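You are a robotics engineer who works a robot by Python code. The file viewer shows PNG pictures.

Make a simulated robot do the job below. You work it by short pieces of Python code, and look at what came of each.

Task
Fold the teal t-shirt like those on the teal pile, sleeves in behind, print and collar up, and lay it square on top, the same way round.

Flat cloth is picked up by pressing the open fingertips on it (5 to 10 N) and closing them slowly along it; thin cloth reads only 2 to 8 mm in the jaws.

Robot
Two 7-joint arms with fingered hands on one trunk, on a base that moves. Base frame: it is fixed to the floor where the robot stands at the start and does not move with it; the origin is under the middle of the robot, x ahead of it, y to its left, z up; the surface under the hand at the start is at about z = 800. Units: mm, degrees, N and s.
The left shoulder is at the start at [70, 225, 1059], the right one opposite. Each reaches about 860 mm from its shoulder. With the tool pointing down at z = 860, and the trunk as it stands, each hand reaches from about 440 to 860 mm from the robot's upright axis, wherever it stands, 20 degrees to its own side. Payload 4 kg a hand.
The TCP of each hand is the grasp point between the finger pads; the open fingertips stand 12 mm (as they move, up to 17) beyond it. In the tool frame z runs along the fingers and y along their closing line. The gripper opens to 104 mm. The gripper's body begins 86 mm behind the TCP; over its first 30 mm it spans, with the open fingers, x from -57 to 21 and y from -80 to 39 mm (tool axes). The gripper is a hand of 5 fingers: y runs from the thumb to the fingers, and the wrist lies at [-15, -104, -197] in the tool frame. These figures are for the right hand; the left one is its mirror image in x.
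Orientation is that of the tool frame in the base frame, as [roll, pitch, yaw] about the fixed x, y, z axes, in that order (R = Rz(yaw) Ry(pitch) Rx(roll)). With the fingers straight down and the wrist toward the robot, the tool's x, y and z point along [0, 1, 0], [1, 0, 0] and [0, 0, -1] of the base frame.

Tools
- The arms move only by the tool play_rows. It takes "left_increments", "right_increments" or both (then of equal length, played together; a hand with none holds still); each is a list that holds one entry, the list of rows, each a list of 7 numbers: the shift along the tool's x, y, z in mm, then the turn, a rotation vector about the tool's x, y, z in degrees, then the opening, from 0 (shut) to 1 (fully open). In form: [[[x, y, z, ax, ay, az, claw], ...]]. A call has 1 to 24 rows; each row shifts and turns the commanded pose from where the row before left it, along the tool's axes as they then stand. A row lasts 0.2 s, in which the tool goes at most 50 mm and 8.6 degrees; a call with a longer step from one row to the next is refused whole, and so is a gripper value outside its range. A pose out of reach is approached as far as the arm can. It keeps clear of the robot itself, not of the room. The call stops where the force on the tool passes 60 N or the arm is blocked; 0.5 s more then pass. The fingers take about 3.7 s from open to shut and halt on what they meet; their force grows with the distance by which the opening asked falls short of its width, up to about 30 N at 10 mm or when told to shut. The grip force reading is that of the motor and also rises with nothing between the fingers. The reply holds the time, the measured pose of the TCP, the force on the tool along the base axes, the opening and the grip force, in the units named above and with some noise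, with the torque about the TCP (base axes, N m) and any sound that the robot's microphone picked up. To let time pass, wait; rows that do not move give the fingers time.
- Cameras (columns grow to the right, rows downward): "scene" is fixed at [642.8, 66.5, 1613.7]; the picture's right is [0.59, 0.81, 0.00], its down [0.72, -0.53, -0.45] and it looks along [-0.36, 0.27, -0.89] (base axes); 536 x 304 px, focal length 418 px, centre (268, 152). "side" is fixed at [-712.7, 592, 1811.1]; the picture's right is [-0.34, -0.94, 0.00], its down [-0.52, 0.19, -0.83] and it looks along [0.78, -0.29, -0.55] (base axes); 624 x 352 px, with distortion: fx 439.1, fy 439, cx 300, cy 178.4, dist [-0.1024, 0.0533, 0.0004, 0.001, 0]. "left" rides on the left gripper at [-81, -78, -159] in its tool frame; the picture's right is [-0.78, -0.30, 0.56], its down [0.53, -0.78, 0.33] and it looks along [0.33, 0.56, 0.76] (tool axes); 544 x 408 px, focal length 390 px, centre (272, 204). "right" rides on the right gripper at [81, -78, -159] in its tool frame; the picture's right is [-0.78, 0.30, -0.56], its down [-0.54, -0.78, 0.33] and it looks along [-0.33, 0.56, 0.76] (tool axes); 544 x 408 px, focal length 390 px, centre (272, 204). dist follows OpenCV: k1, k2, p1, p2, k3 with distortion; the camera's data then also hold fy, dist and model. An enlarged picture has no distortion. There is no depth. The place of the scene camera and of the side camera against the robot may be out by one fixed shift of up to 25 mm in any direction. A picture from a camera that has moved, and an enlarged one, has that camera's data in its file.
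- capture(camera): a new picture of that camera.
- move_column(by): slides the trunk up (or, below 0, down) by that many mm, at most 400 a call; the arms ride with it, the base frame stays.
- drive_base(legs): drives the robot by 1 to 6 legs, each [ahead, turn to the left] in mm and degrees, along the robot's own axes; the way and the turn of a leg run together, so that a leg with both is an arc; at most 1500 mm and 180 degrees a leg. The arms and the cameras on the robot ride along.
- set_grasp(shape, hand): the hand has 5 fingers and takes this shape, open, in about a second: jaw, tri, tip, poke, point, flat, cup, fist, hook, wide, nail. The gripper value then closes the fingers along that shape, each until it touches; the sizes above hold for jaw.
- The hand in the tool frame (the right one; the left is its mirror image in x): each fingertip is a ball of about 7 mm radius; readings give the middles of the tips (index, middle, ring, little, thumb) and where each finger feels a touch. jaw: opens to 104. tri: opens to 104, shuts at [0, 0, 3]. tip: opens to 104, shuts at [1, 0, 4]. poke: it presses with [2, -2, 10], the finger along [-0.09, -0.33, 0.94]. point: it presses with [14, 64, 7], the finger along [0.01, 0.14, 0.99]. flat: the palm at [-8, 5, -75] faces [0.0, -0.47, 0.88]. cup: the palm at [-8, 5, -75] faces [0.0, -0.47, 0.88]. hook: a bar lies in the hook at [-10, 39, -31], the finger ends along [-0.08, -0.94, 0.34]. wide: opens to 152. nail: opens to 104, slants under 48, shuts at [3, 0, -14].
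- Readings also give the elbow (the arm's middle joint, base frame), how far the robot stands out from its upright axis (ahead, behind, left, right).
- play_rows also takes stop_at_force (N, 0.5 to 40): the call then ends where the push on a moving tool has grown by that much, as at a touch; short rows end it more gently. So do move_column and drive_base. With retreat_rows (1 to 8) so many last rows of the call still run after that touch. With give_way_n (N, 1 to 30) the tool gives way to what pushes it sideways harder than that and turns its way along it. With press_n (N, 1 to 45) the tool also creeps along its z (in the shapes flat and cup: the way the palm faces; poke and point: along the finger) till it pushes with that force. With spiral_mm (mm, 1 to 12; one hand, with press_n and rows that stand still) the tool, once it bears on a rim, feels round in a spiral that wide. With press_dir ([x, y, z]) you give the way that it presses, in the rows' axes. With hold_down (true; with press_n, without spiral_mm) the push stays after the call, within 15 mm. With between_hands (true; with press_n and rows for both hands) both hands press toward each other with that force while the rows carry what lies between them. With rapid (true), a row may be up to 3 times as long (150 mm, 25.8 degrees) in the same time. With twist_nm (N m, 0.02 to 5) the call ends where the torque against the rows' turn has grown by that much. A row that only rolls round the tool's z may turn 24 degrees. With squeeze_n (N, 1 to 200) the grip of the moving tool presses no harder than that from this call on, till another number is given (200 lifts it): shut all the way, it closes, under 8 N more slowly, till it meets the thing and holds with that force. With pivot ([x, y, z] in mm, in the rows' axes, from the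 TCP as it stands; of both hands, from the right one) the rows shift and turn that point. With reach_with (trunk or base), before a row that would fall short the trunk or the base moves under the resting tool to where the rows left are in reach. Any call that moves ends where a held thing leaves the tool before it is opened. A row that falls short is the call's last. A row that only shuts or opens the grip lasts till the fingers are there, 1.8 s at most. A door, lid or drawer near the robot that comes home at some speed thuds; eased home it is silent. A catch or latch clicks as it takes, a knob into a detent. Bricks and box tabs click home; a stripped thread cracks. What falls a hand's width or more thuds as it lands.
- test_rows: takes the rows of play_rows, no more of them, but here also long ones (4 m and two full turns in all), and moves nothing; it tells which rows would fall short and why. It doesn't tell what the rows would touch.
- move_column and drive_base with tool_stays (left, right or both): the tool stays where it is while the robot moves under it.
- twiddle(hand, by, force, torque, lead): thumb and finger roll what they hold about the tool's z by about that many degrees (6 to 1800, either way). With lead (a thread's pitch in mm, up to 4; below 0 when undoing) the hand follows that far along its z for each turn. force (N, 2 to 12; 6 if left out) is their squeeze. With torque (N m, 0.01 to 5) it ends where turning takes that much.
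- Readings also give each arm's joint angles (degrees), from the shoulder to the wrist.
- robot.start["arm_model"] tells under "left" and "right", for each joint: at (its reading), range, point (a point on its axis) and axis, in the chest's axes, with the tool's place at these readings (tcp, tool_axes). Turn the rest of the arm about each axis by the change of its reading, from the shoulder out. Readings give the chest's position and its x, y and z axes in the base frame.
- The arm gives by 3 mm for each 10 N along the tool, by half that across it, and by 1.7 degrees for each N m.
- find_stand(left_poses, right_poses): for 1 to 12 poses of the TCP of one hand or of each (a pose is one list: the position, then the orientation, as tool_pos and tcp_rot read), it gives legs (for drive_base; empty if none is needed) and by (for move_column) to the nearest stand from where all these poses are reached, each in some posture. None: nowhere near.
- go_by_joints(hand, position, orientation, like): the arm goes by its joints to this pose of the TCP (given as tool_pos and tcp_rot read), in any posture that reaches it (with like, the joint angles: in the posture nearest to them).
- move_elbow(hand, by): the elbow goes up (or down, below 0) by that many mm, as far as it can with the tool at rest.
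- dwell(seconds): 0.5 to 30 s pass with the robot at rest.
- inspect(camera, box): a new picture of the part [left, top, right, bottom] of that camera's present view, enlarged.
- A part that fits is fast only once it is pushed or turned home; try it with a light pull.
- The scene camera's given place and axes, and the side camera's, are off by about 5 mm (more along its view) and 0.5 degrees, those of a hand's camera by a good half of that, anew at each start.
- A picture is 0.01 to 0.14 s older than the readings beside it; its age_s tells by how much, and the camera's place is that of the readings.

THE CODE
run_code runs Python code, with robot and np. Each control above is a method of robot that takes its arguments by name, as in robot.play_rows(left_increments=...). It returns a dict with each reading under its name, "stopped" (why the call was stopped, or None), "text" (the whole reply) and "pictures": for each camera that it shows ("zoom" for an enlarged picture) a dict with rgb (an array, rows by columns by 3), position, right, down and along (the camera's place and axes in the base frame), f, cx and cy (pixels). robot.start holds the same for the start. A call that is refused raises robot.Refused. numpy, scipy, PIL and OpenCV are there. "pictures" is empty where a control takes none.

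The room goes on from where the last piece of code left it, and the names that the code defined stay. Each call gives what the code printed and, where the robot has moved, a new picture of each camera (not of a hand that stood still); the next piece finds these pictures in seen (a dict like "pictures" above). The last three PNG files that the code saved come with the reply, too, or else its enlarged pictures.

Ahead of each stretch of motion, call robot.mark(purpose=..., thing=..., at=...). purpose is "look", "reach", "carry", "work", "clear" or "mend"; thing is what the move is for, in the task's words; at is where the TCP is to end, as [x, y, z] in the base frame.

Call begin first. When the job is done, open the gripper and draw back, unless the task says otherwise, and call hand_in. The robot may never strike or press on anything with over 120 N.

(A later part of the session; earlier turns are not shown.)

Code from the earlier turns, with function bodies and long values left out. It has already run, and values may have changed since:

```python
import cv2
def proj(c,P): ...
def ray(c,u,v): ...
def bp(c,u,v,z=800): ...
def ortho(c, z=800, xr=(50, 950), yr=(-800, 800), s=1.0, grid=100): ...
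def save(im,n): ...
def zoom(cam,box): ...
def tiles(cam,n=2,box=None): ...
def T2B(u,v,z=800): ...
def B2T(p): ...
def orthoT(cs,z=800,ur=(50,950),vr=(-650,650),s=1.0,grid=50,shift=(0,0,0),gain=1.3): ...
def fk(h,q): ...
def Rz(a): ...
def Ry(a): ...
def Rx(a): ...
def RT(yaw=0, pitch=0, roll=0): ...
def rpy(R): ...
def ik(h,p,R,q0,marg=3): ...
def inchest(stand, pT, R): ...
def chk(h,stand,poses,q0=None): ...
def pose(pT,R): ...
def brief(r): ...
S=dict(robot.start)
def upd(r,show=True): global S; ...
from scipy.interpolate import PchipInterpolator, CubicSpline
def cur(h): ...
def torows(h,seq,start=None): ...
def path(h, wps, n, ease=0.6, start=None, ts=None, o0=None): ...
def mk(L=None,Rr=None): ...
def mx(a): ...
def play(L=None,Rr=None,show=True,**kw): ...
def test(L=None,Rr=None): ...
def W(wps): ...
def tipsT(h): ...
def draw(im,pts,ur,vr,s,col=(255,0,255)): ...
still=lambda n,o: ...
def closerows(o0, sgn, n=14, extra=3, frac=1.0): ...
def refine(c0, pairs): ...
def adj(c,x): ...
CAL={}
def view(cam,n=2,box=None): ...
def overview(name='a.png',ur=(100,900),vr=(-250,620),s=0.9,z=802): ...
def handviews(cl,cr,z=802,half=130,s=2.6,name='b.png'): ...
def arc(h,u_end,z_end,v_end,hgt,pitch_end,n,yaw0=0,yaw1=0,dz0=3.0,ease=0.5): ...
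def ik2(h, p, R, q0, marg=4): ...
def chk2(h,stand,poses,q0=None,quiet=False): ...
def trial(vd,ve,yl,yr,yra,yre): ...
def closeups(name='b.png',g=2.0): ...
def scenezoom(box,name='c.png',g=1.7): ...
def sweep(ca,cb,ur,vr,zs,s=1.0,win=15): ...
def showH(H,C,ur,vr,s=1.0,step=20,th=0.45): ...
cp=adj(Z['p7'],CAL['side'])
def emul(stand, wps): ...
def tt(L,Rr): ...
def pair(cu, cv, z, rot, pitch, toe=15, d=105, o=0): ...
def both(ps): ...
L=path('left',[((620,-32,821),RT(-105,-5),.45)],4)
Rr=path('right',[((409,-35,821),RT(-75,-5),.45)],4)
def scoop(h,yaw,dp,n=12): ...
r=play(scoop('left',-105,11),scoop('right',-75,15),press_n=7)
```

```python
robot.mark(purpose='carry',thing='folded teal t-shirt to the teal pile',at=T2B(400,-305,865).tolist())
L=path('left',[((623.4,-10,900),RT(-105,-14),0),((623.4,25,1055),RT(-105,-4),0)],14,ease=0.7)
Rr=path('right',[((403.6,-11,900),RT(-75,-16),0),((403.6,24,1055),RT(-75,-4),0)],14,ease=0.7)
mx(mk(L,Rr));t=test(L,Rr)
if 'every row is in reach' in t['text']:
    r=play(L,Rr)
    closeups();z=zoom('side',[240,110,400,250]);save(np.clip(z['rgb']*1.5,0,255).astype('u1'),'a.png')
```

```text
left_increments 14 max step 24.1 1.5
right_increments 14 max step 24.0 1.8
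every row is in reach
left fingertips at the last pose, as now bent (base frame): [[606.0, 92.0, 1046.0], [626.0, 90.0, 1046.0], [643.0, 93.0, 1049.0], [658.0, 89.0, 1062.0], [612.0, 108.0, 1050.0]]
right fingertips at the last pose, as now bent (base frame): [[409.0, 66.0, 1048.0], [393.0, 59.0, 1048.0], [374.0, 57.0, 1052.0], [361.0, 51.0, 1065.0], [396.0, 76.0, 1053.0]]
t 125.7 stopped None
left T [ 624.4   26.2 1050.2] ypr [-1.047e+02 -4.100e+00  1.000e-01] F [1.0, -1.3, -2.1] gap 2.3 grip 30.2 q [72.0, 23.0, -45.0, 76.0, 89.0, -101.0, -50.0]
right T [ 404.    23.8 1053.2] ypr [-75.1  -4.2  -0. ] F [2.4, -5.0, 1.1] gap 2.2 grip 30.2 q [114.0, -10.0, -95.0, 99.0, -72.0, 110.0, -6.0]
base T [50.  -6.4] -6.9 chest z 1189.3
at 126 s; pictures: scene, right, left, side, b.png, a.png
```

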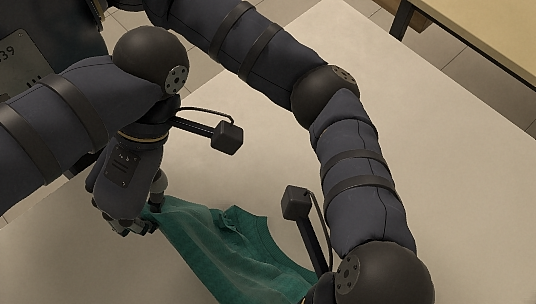

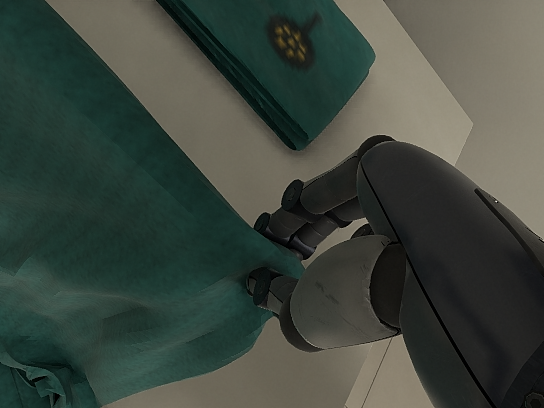

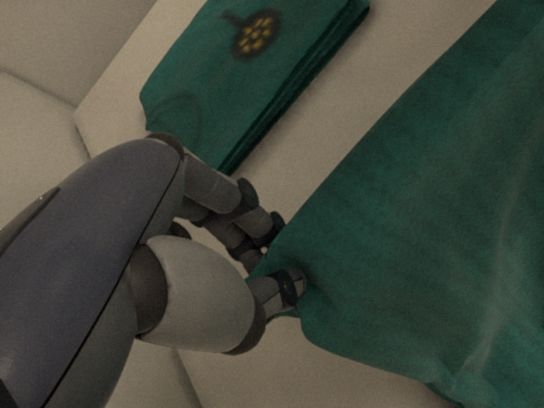

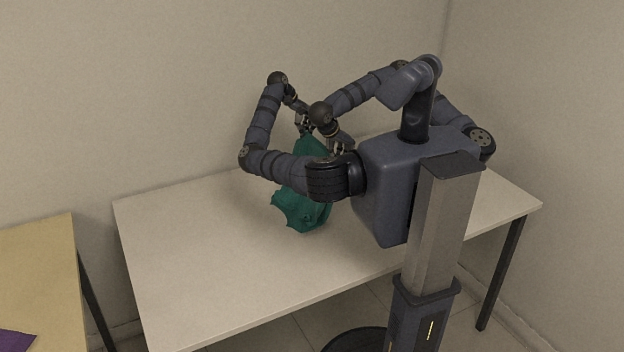

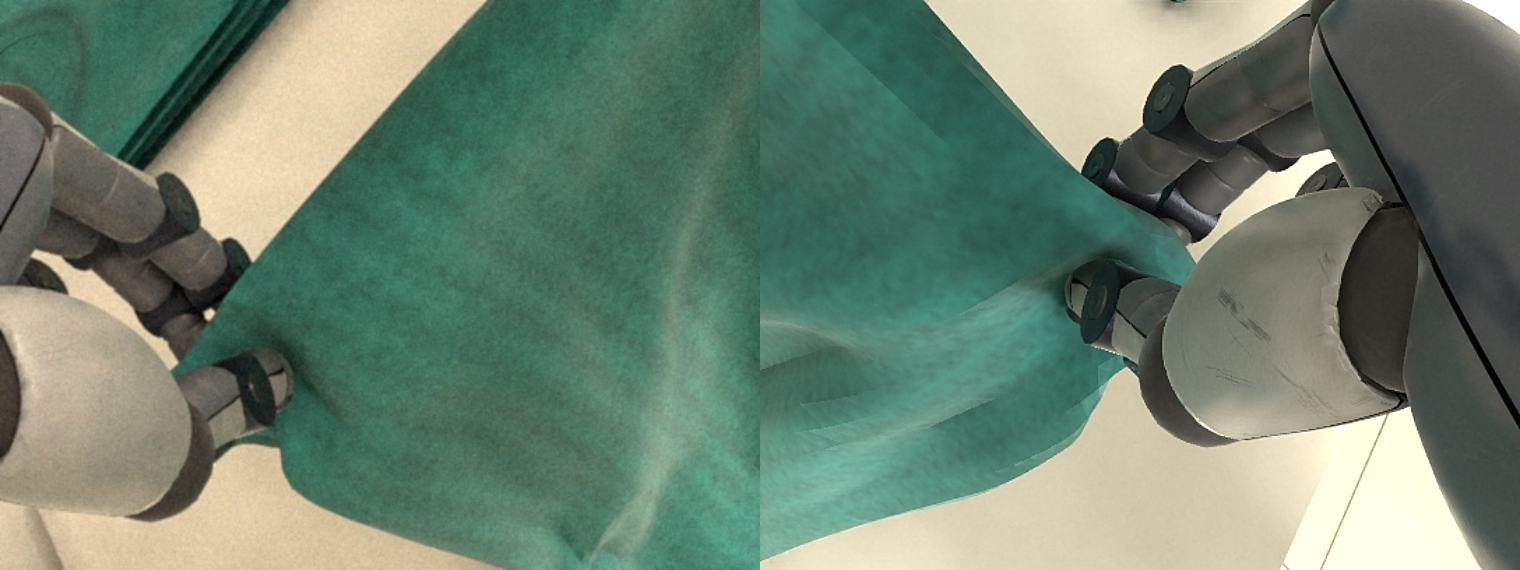

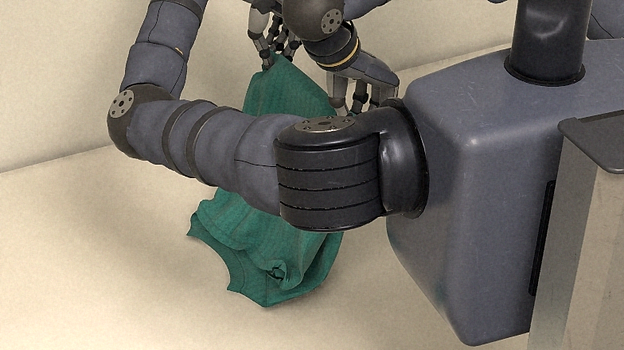

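```python
PL=zoom('left',[120,0,400,210]);PR=zoom('right',[140,0,400,195])
ur,vr=(340,780),(-600,-230)
save(np.hstack([orthoT([c],z=834,ur=ur,vr=vr,s=1.4,grid=20,gain=g) for c,g in((cp,1.6),(PL,2.2),(PR,1.9))]),'c.png')
r=upd(robot.move_column(by=160))
def pairpath(keys,n,ease=0.7,ts=None):
    # keys: rows of (cu,cv,z,rot,pitch,toe,d); first row is the present state
    K=np.array(keys,float)
    if ts is None:
        d=[max(np.linalg.norm(K[i+1,:3]-K[i,:3]),4*abs(K[i+1,3]-K[i,3]),1e-3) for i in range(len(K)-1)];ts=np.r_[0,np.cumsum(d)]/sum(d)
    ts=np.array(ts,float);ts[-1]=1
    x=np.arange(1,n+1)/n;s=np.clip((1-ease)*x+ease*(0.5-0.5*np.cos(np.pi*x)),0,1)
    Q=PchipInterpolator(ts,K)(s);ps=[pair(*q) for q in Q];a,b=both(ps);return W(a),W(b)
def now(pitch,toe=15):
    a,b=B2T(S['left_tool_pos']),B2T(S['right_tool_pos']);c=(a+b)/2;e=(a-b)[:2]
    return (c[0],c[1],c[2],np.degrees(np.arctan2(-e[0],e[1])),pitch,toe,np.linalg.norm(e)/2)
k0=now(-4);print(np.round(k0,1))
L,Rr=pairpath([k0,(530,-10,1212,-50,4,15,110),(545,-66,1212,-7,12,15,110)],20)
mx(mk(L,Rr));t=test(L,Rr)
z=zoom('side',[240,90,400,230]);save(np.clip(z['rgb']*1.5,0,255).astype('u1'),'a.png')
```

```text
t 128.4 stopped None
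left T [ 625.    26.2 1209.5] ypr [-1.046e+02 -4.200e+00  1.000e-01] F [0.2, -0.2, -0.7] gap 2.3 grip 29.4 q [72.0, 23.0, -45.0, 76.0, 90.0, -100.0, -49.0]
right T [ 404.    23.5 1212.2] ypr [-75.1  -4.2  -0.1] F [2.0, -5.5, 0.5] gap 2.2 grip 30.2 q [114.0, -10.0, -95.0, 99.0, -72.0, 110.0, -6.0]
base T [50.  -6.4] -6.9 chest z 1348.1
[ 514.5   24.9 1210.8  -89.3   -4.    15.   110.5]
left_increments 20 max step 7.1 5.8
right_increments 20 max step 17.3 5.8
every row is in reach
left fingertips at the last pose, as now bent (base frame): [[561.0, 101.0, 1211.0], [562.0, 118.0, 1210.0], [558.0, 137.0, 1213.0], [562.0, 151.0, 1226.0], [544.0, 108.0, 1211.0]]
right fingertips at the last pose, as now bent (base frame): [[558.0, -96.0, 1211.0], [563.0, -113.0, 1211.0], [559.0, -134.0, 1213.0], [562.0, -148.0, 1226.0], [546.0, -109.0, 1213.0]]
at 129 s; pictures: scene, right, left, side, c.png, a.png
```

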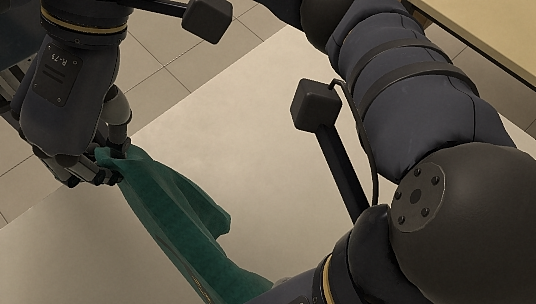

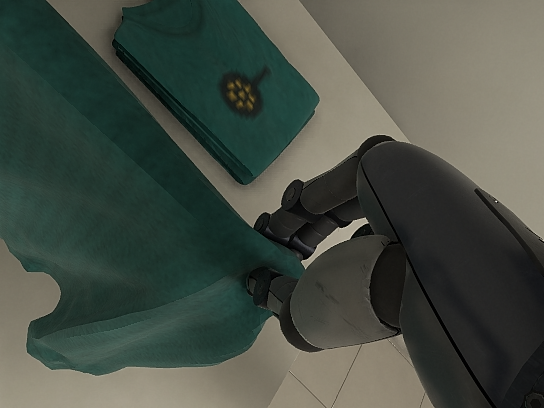

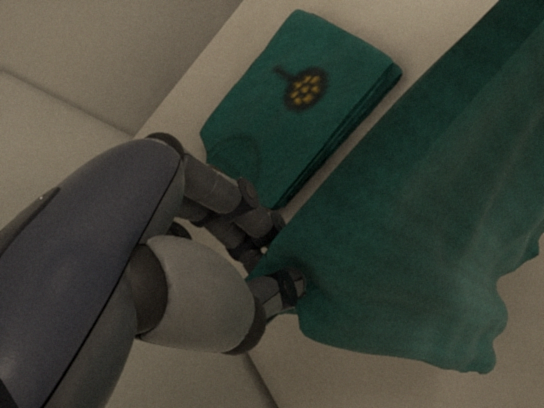

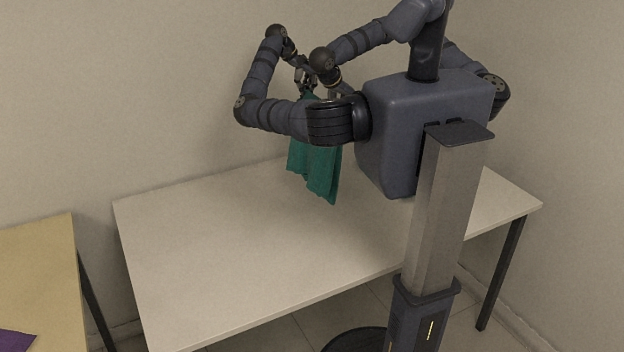

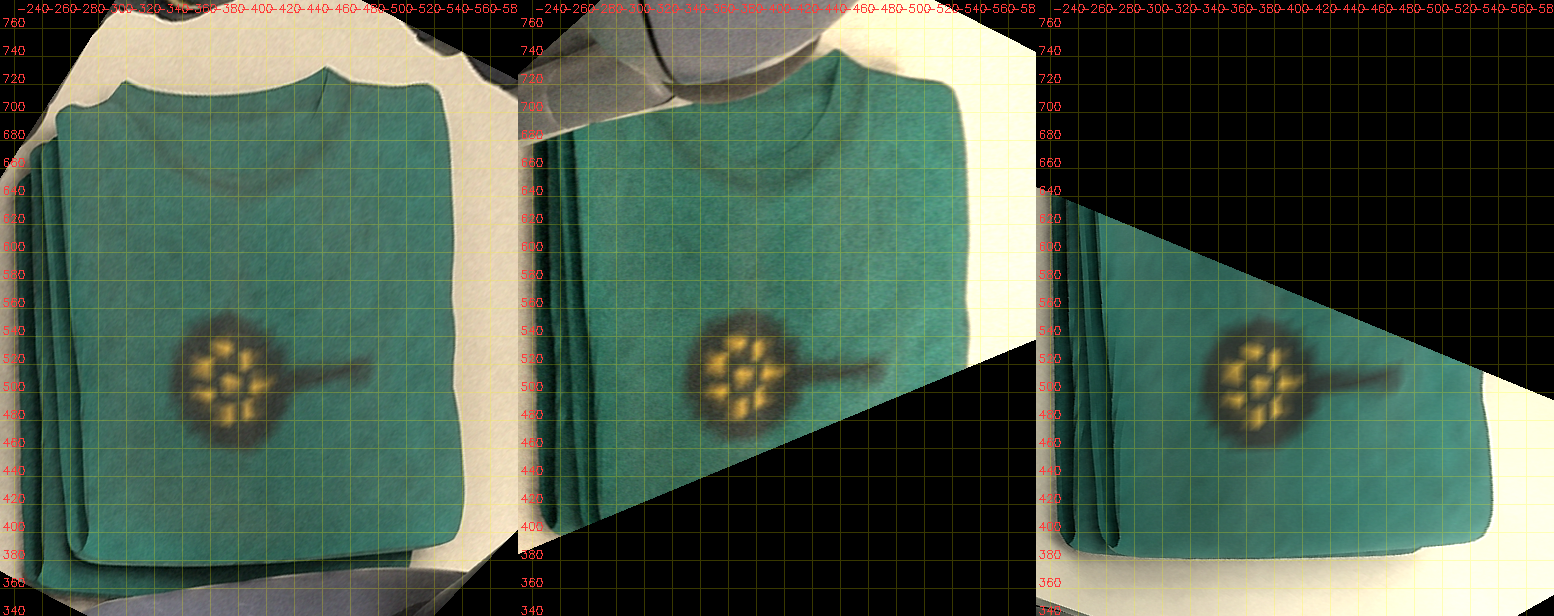

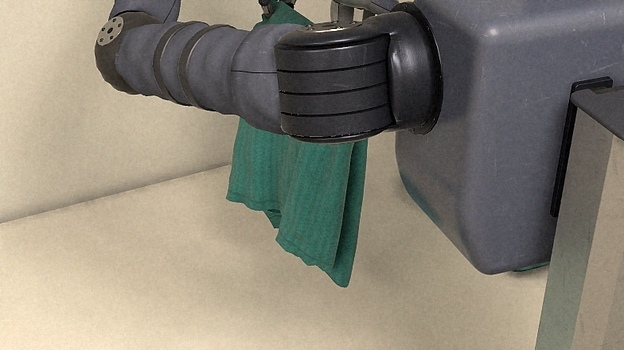

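```python
PL2=zoom('left',[160,0,440,215]);PR2=zoom('right',[90,0,350,195])
ur,vr=(340,780),(-600,-230)
save(np.hstack([orthoT([c],z=828,ur=ur,vr=vr,s=2.0,grid=20,gain=g) for c,g in((PL2,2.2),(PR2,1.9))]),'c.png')
r=play(L,Rr)
z=zoom('side',[260,60,440,230]);save(np.clip(z['rgb']*1.5,0,255).astype('u1'),'a.png')
```

```text
t 134.1 stopped None
left T [ 557.2   42.9 1213. ] ypr [-22.1  11.9  -0.1] F [0.2, 0.2, -1.7] gap 0.4 grip 29.8 q [56.0, 36.0, -44.0, 131.0, 39.0, -97.0, 49.0]
right T [ 531.8 -174.5 1213.3] ypr [ 8.2 12.3  0.1] F [-1.4, 2.4, -4.3] gap 1.6 grip 30.2 q [120.0, 46.0, -116.0, 131.0, -128.0, 60.0, -95.0]
base T [50.  -6.4] -6.9 chest z 1349.9
at 134 s; pictures: scene, right, left, side, c.png, a.png
```

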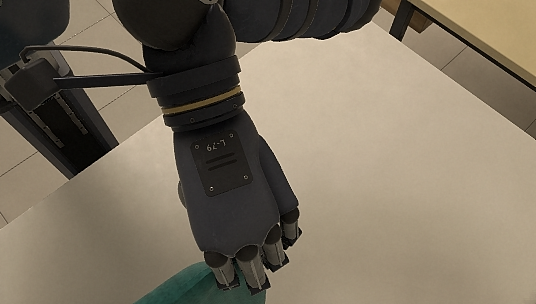

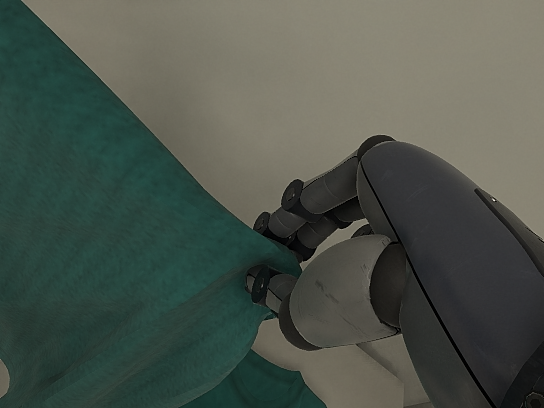

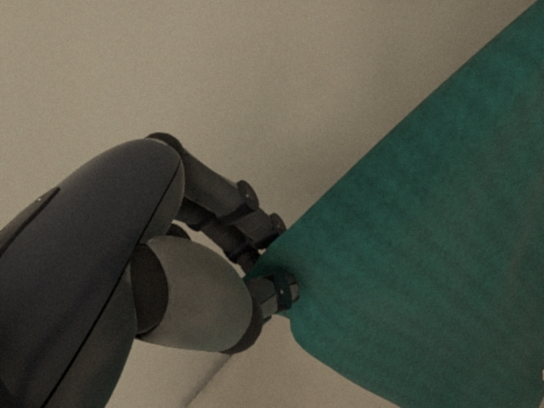

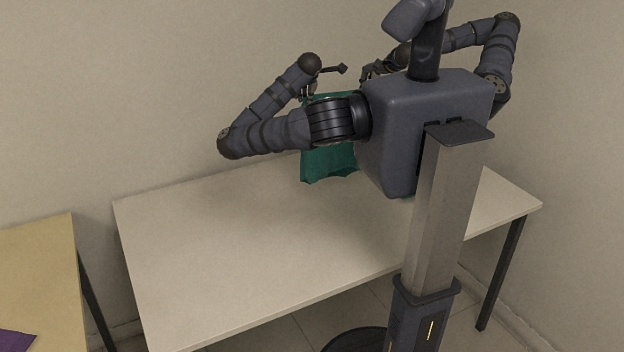

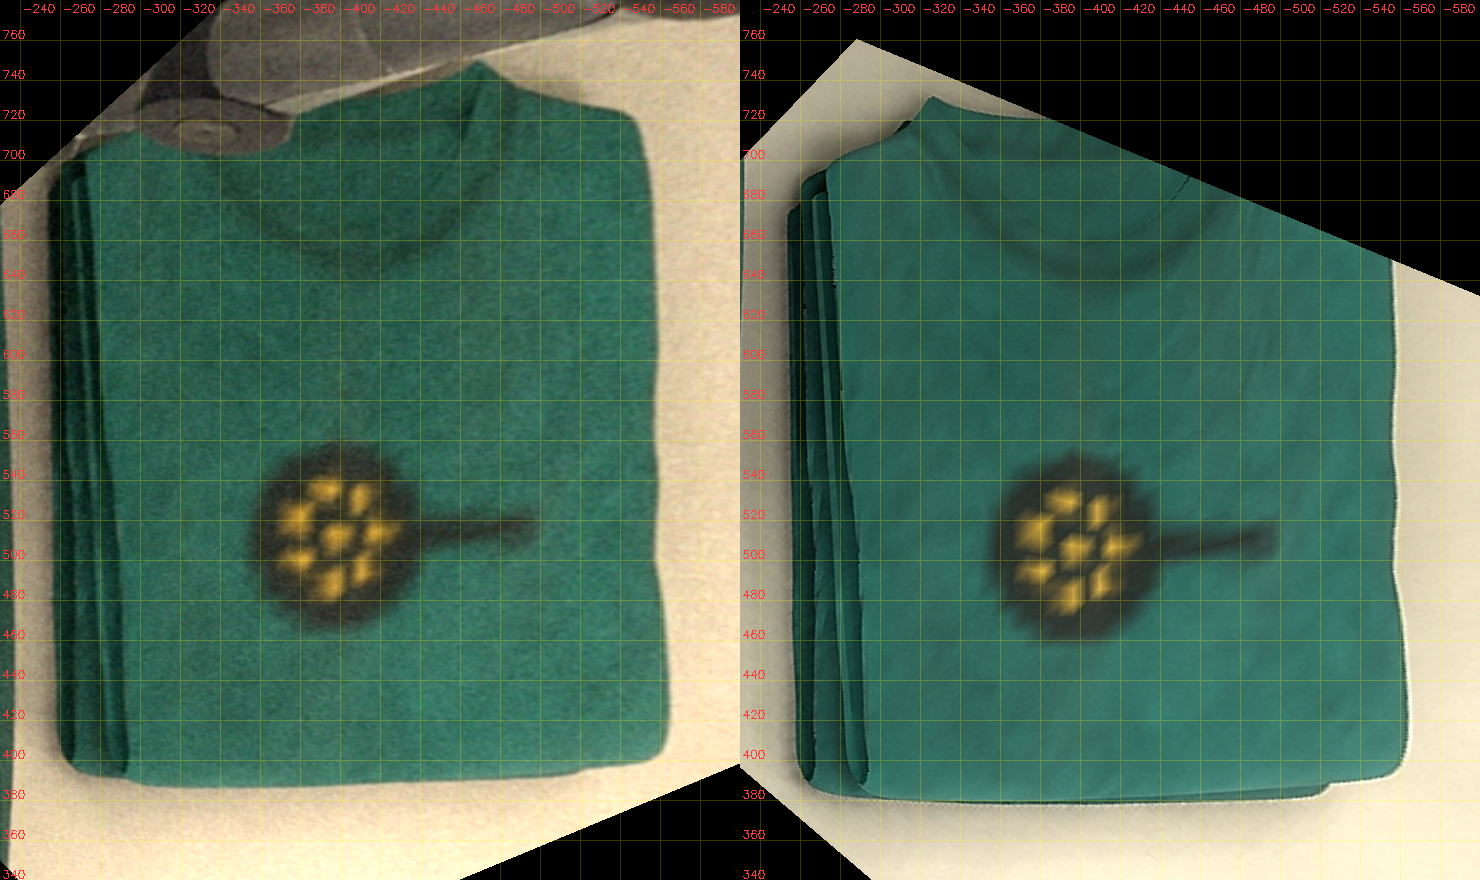

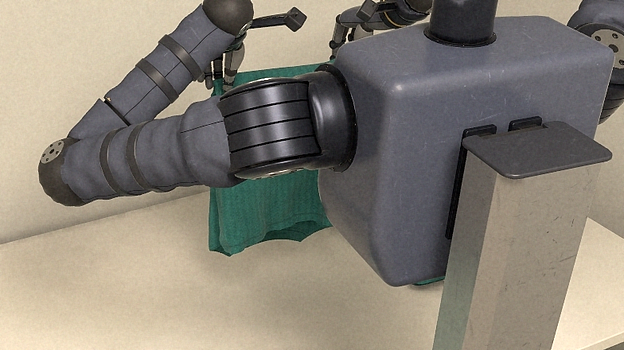

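```python
robot.mark(purpose='carry',thing='folded teal t-shirt to the teal pile',at=T2B(405,-312,860).tolist())
r=upd(robot.drive_base(legs=[[-170,-15],[0,-52],[255,0],[70,66]]))
closeups();z=zoom('side',[300,50,520,230]);save(np.clip(z['rgb']*1.5,0,255).astype('u1'),'a.png')
```

```text
t 143.3 stopped None
left T [ 512.8 -216.7 1212.8] ypr [-23.1  11.9  -0.1] F [0.2, -1.1, -1.1] gap 0.0 grip 30.1 q [56.0, 36.0, -44.0, 131.0, 39.0, -97.0, 49.0]
right T [ 482.5 -433.5 1213.8] ypr [ 7.2 12.1 -0.1] F [-0.8, 1.0, -3.6] gap 1.4 grip 29.9 q [120.0, 46.0, -116.0, 131.0, -128.0, 60.0, -96.0]
base T [   4.1 -258. ] -8.2 chest z 1349.9
at 144 s; pictures: scene, right, left, side, b.png, a.png
```

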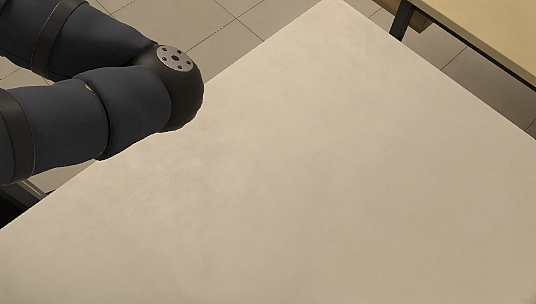

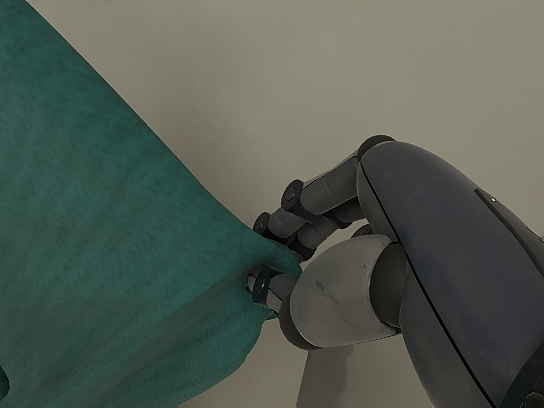

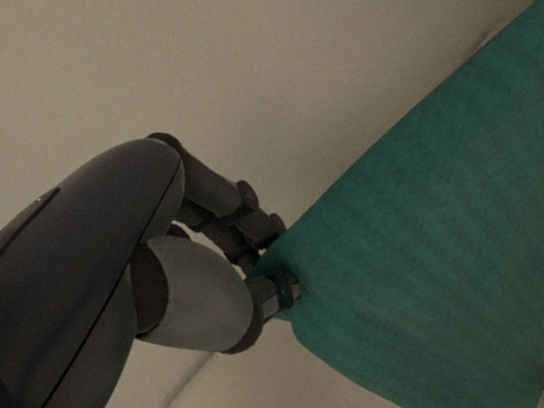

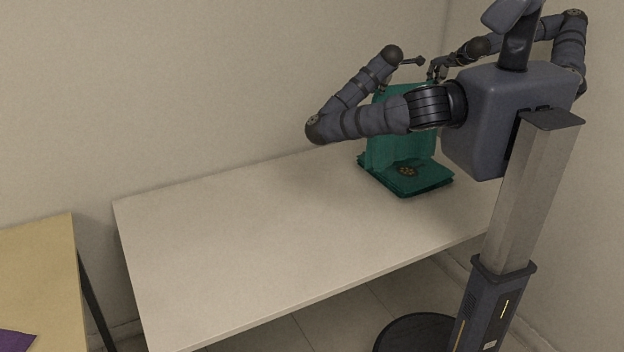

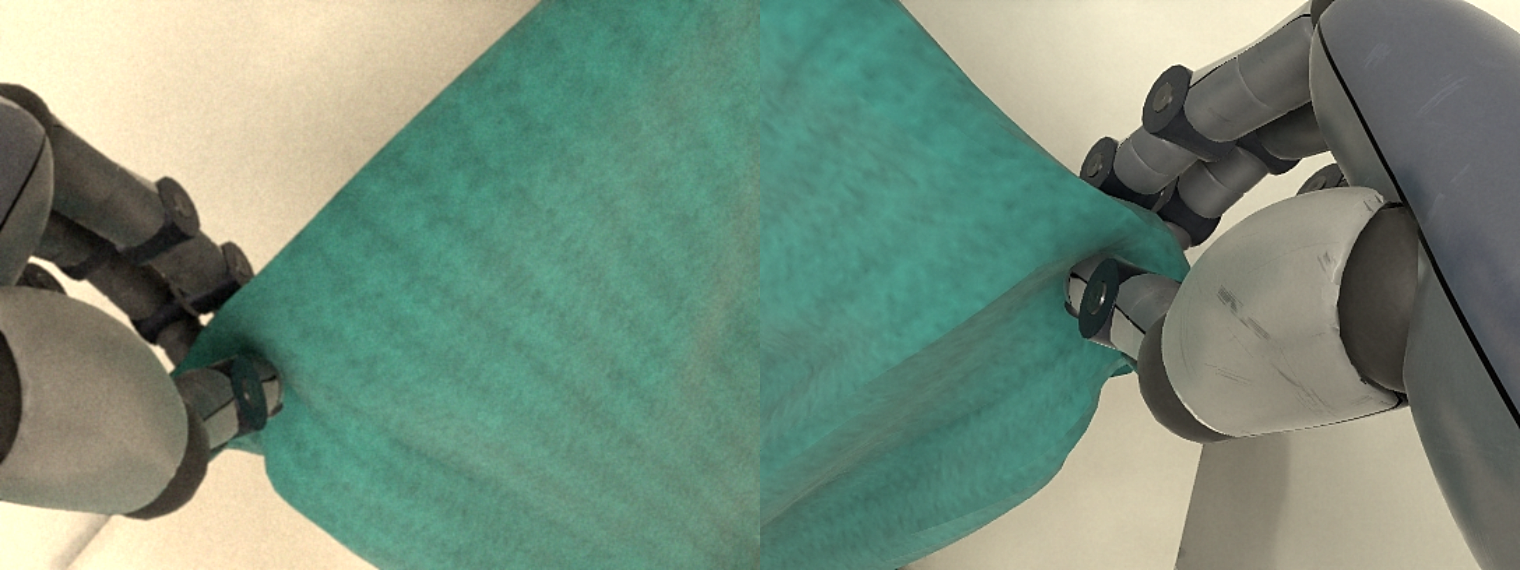

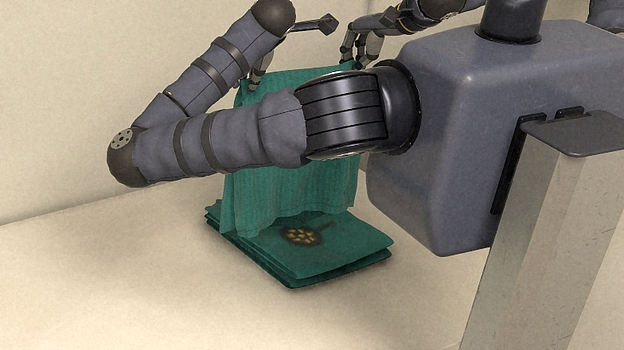

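```python
k0=now(12);print(np.round(k0,1))
L,Rr=pairpath([k0,(680,-392,1208,0,12,15,110),(782,-406,1190,2,12,15,110),(792,-406,1146,2,12,15,110)],22,ease=0.6,ts=[0,.42,.78,1])
sl=(L[-1][0],L[-1][1]);sr=(Rr[-1][0],Rr[-1][1])
K2=[(792,-406,1146,2,12,15,110),(725,-408,1120,2,15,15,110),(642,-411,1056,2,21,15,110),(552,-414,975,2,28,15,110),(475,-417,903,2,35,15,110),(432,-418,868,2,40,15,110)]
L2,R2=pairpath(K2,24,ease=0.5)
mx(mk(L,Rr));tt(L[1::2]+L2[1::2]+W([pair(405,-419,852,2,42,15,110)[0]]),Rr[1::2]+R2[1::2]+W([pair(405,-419,852,2,42,15,110)[1]]))
t=test(L,Rr)
if 'every row is in reach' in t['text']:
    r=play(L,Rr)
    z=zoom('side',[310,60,470,210]);save(np.clip(cv2.resize(z['rgb'],None,fx=2,fy=2,interpolation=cv2.INTER_CUBIC)*1.6,0,255).astype('u1'),'a.png')
```

```text
[ 497.6 -325.1 1213.3   -8.    12.    15.   109.5]
left_increments 22 max step 22.0 1.0
right_increments 22 max step 25.6 1.0
['right hand would fall short: row 7, 8, 9, 10, 11, 12 (row 7: joint 7 at its end (1 is at the shoulder); short by 17.0 mm and 0.0 degrees; another posture of the arm reaches the last pose; with reach_with the robot looks for a place from which the rows are in reach)']
right hand would fall short: row 14, 15, 16, 19 (row 14: joint 7 at its end (1 is at the shoulder); short by 17.0 mm and 0.0 degrees; another posture of the arm reaches the last pose; with reach_with the robot looks for a place from which the rows are in reach)
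left fingertips at the last pose, as now bent (base frame): [[831.0, -207.0, 1144.0], [830.0, -188.0, 1143.0], [823.0, -171.0, 1147.0], [824.0, -157.0, 1159.0], [813.0, -200.0, 1144.0]]
right fingertips at the last pose, as now bent (base frame): [[860.0, -402.0, 1144.0], [867.0, -420.0, 1143.0], [866.0, -441.0, 1145.0], [871.0, -454.0, 1159.0], [850.0, -416.0, 1146.0]]
at 145 s; pictures: scene, side
```

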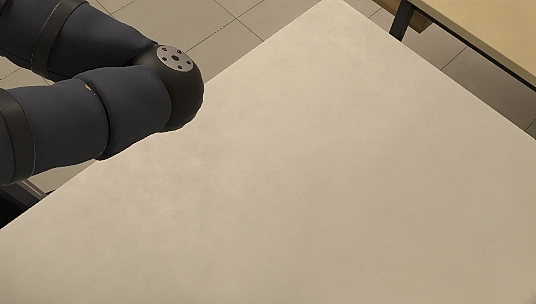

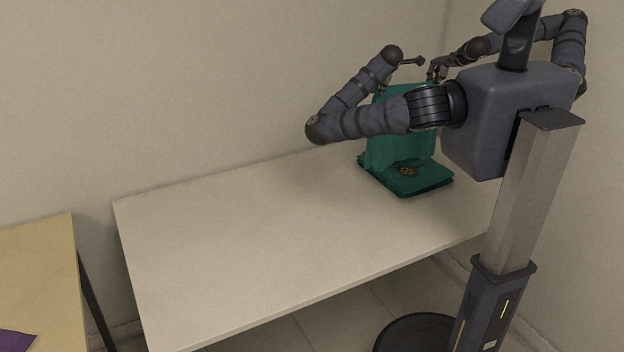

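```python
def plan(p1,toe,u1=792):
    A=pairpath([k0,(680,-392,1208,0,(12+p1)/2+3,toe,110),(u1-10,-406,1190,2,p1,toe,110),(u1,-406,1146,2,p1,toe,110)],22,ease=0.6,ts=[0,.42,.78,1])
    K2=[(u1,-406,1146,2,p1,toe,110),(725,-408,1120,2,p1,toe,110),(642,-411,1056,2,max(p1,21),15,110),(552,-414,975,2,max(p1,28),15,110),(475,-417,903,2,35,15,110),(432,-418,868,2,40,15,110)]
    return A,pairpath(K2,24,ease=0.5),K2
for p1,toe in [(20,15),(28,15),(20,9),(28,10)]:
    A,B,K2=plan(p1,toe);print(p1,toe)
    tt(A[0][1::2]+B[0][1::2]+W([pair(405,-419,852,2,42,15,110)[0]]),A[1][1::2]+B[1][1::2]+W([pair(405,-419,852,2,42,15,110)[1]]))
    tt(A[0],A[1])
```

```text
20 15
['right hand would fall short: row 8, 9, 10, 11, 12 (row 8: joint 7 at its end (1 is at the shoulder); short by 11.0 mm and 1.0 degrees; another posture of the arm reaches the last pose; with reach_with the robot looks for a place from which the rows are in reach)']
['right hand would fall short: row 15, 16, 17, 20 (row 15: joint 7 at its end (1 is at the shoulder); short by 9.0 mm and 0.0 degrees; another posture of the arm reaches the last pose; with reach_with the robot looks for a place from which the rows are in reach)']
28 15
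['every row is in reach']
['every row is in reach']
20 9
['every row is in reach']
['every row is in reach']
28 10
['every row is in reach']
['every row is in reach']
at 145 s; pictures: scene, side
```

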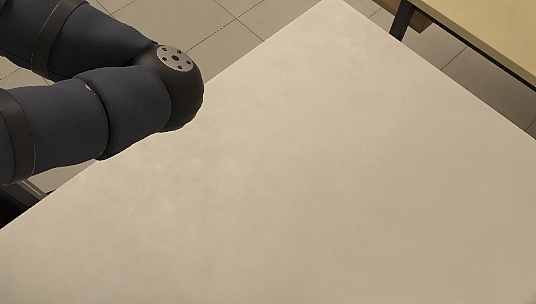

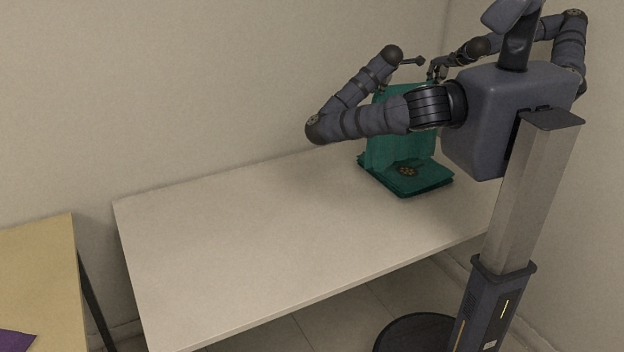

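```python
A,B,K2=plan(28,13,788)
t=test(*A)
if 'every row is in reach' in t['text']:
    r=play(*A)
    closeups()
    z=zoom('side',[310,60,470,210]);save(np.clip(cv2.resize(z['rgb'],None,fx=2,fy=2,interpolation=cv2.INTER_CUBIC)*1.6,0,255).astype('u1'),'a.png')
```

```text
every row is in reach
left fingertips at the last pose, as now bent (base frame): [[828.0, -207.0, 1147.0], [827.0, -188.0, 1146.0], [818.0, -171.0, 1147.0], [815.0, -157.0, 1159.0], [810.0, -201.0, 1142.0]]
right fingertips at the last pose, as now bent (base frame): [[857.0, -403.0, 1147.0], [863.0, -421.0, 1147.0], [861.0, -442.0, 1146.0], [862.0, -456.0, 1158.0], [846.0, -416.0, 1145.0]]
t 149.7 stopped None
left T [ 784.  -297.3 1145.7] ypr [-11.1  27.9   0.2] F [-0.3, -0.4, -1.2] gap 0.0 grip 29.2 q [61.0, 13.0, -53.0, 70.0, 8.0, -55.0, 48.0]
right T [ 791.7 -516.8 1145.4] ypr [14.8 27.6  0.1] F [-0.6, 3.2, -5.6] gap 1.4 grip 30.5 q [95.0, 24.0, -119.0, 54.0, -91.0, 7.0, -158.0]
base T [   4.1 -258. ] -8.2 chest z 1350.8
at 151 s; pictures: scene, right, left, side, b.png, a.png
```

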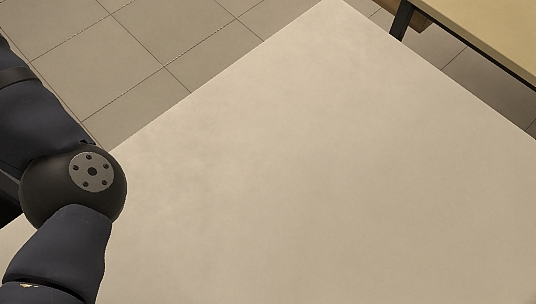

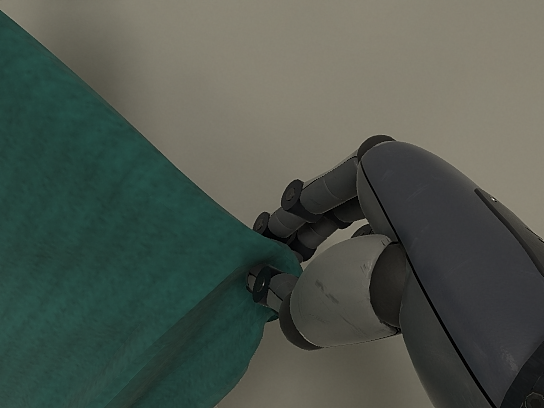

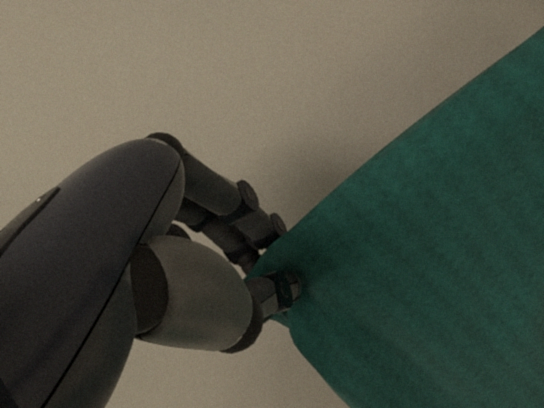

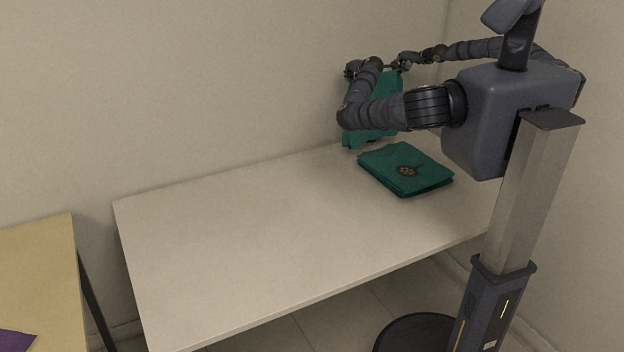

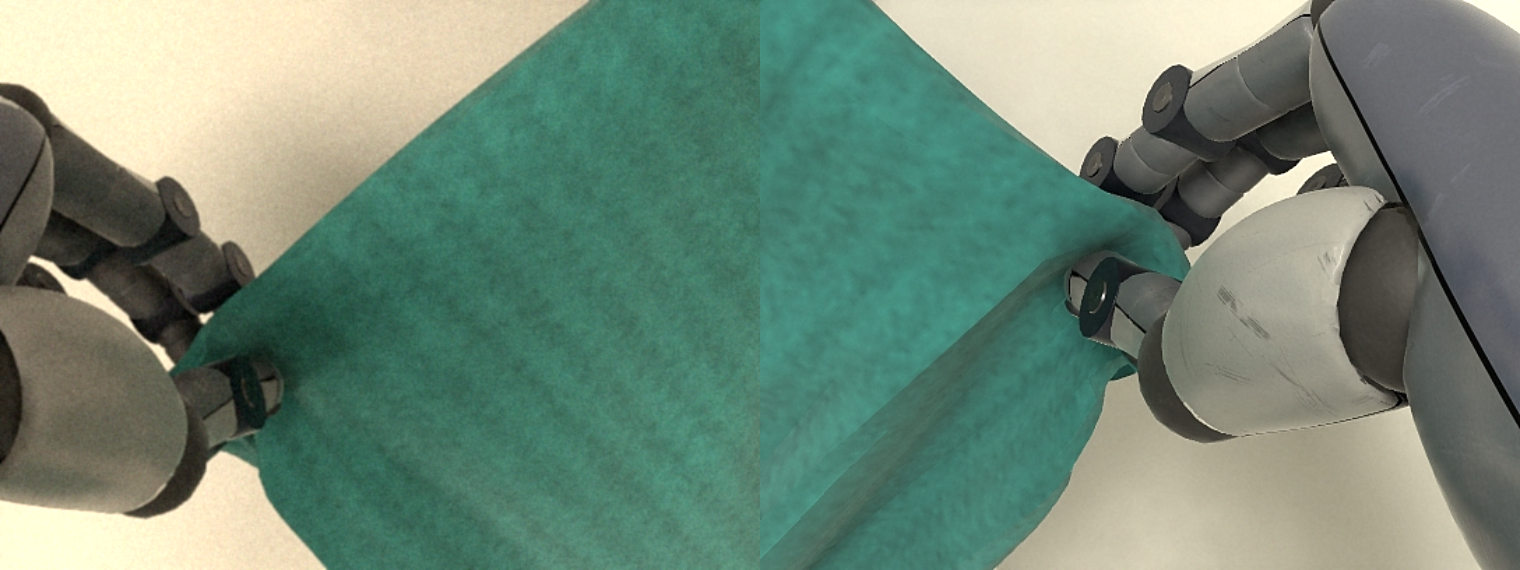

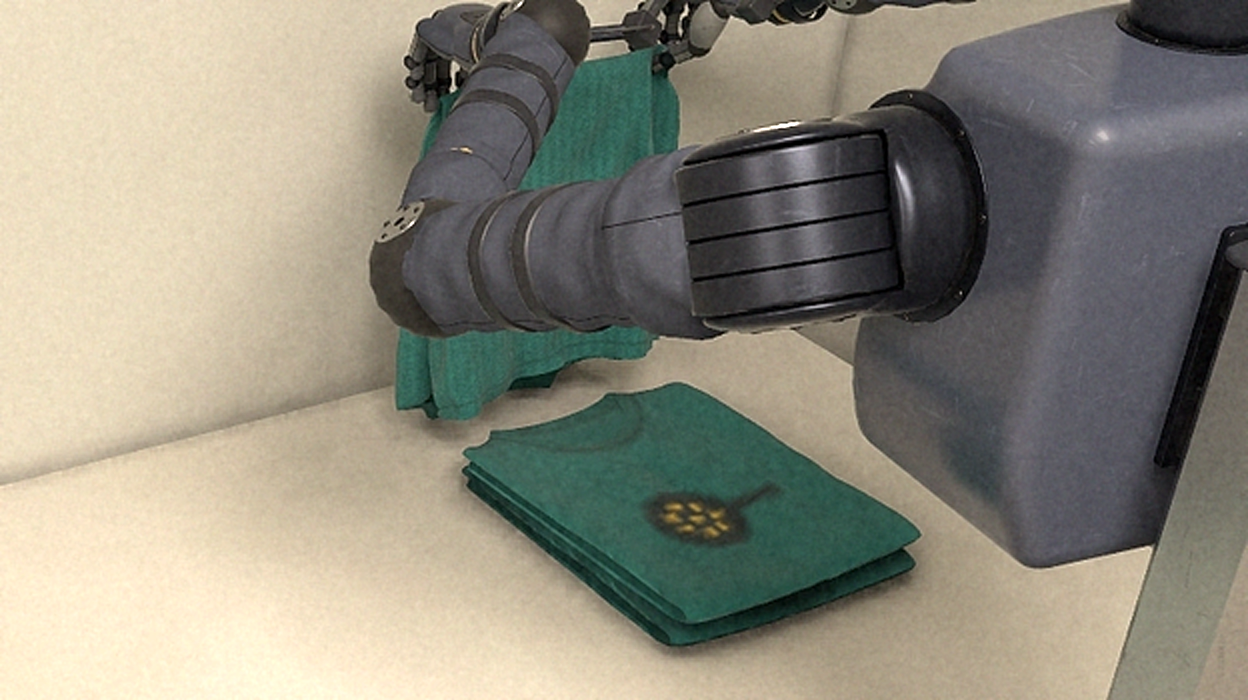

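```python
zc=adj(z,CAL['side'])
def onplane(c,px,axis,val):
    d=B2T(ray(c,*px));p=B2T(c['position']);return np.round(p+d*(val-p[axis])/d[axis])
for n,px in [('collar tip R',(553,388)),('left corner',(400,408)),('left tip',(432,418)),('hem low',(465,420)),('hem right',(648,356))]:
    print(n,[onplane(zc,(px[0]/2,px[1]/2),0,u).tolist() for u in (770,800,830)])
z2=zoom('side',[330,115,430,171]);save(np.clip(cv2.resize(z2['rgb'],None,fx=2,fy=2,interpolation=cv2.INTER_CUBIC)*1.7,0,255).astype('u1'),'a.png')
```

```text
collar tip R [[770.0, -424.0, 831.0], [800.0, -448.0, 811.0], [830.0, -471.0, 790.0]]
left corner [[770.0, -244.0, 855.0], [800.0, -264.0, 834.0], [830.0, -283.0, 814.0]]
left tip [[770.0, -282.0, 834.0], [800.0, -302.0, 813.0], [830.0, -323.0, 793.0]]
hem low [[770.0, -321.0, 821.0], [800.0, -342.0, 801.0], [830.0, -363.0, 780.0]]
hem right [[770.0, -541.0, 839.0], [800.0, -567.0, 819.0], [830.0, -593.0, 798.0]]
at 151 s; pictures: a.png
```

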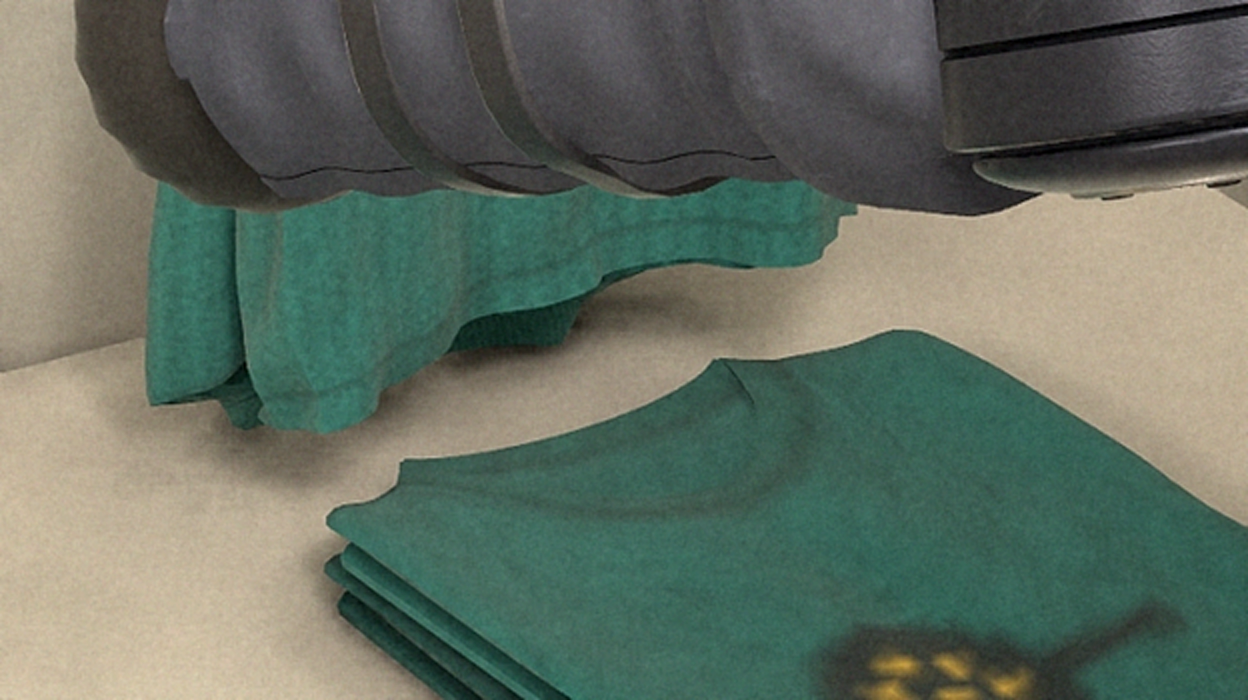

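```python
t=test(*B)
if 'every row is in reach' in t['text']:
    r=play(*B)
    closeups()
    z2=zoom('side',[335,125,475,204]);save(np.clip(cv2.resize(z2['rgb'],None,fx=2,fy=2,interpolation=cv2.INTER_CUBIC)*1.7,0,255).astype('u1'),'a.png')
    ur,vr=(330,820),(-600,-230)
    save(np.hstack([orthoT(c,z=850,ur=ur,vr=vr,s=1.4,grid=20,gain=g) for c,g in(([adj(z2,CAL['side'])],1.6),(tiles('left',1),2.0),(tiles('right',1),1.7))]),'c.png')
```

```text
every row is in reach
left fingertips at the last pose, as now bent (base frame): [[476.0, -262.0, 872.0], [476.0, -243.0, 871.0], [467.0, -226.0, 869.0], [462.0, -211.0, 880.0], [461.0, -254.0, 864.0]]
right fingertips at the last pose, as now bent (base frame): [[506.0, -458.0, 870.0], [513.0, -475.0, 870.0], [512.0, -496.0, 867.0], [511.0, -511.0, 878.0], [497.0, -471.0, 865.0]]
t 155.9 stopped None
left T [ 427.5 -308.5  868.1] ypr [-12.8  39.9  -0.3] F [0.2, 0.2, 0.4] gap 0.0 grip 30.0 q [11.0, 21.0, -77.0, 94.0, -66.0, -66.0, 99.0]
right T [ 437.5 -528.3  866.9] ypr [17.  40.4  0. ] F [1.0, 3.0, -4.1] gap 1.4 grip 30.1 q [-14.0, 36.0, -23.0, 95.0, -165.0, -9.0, -168.0]
base T [   4.1 -258. ] -8.2 chest z 1350.1
at 156 s; pictures: scene, right, left, side, b.png, a.png, c.png
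```

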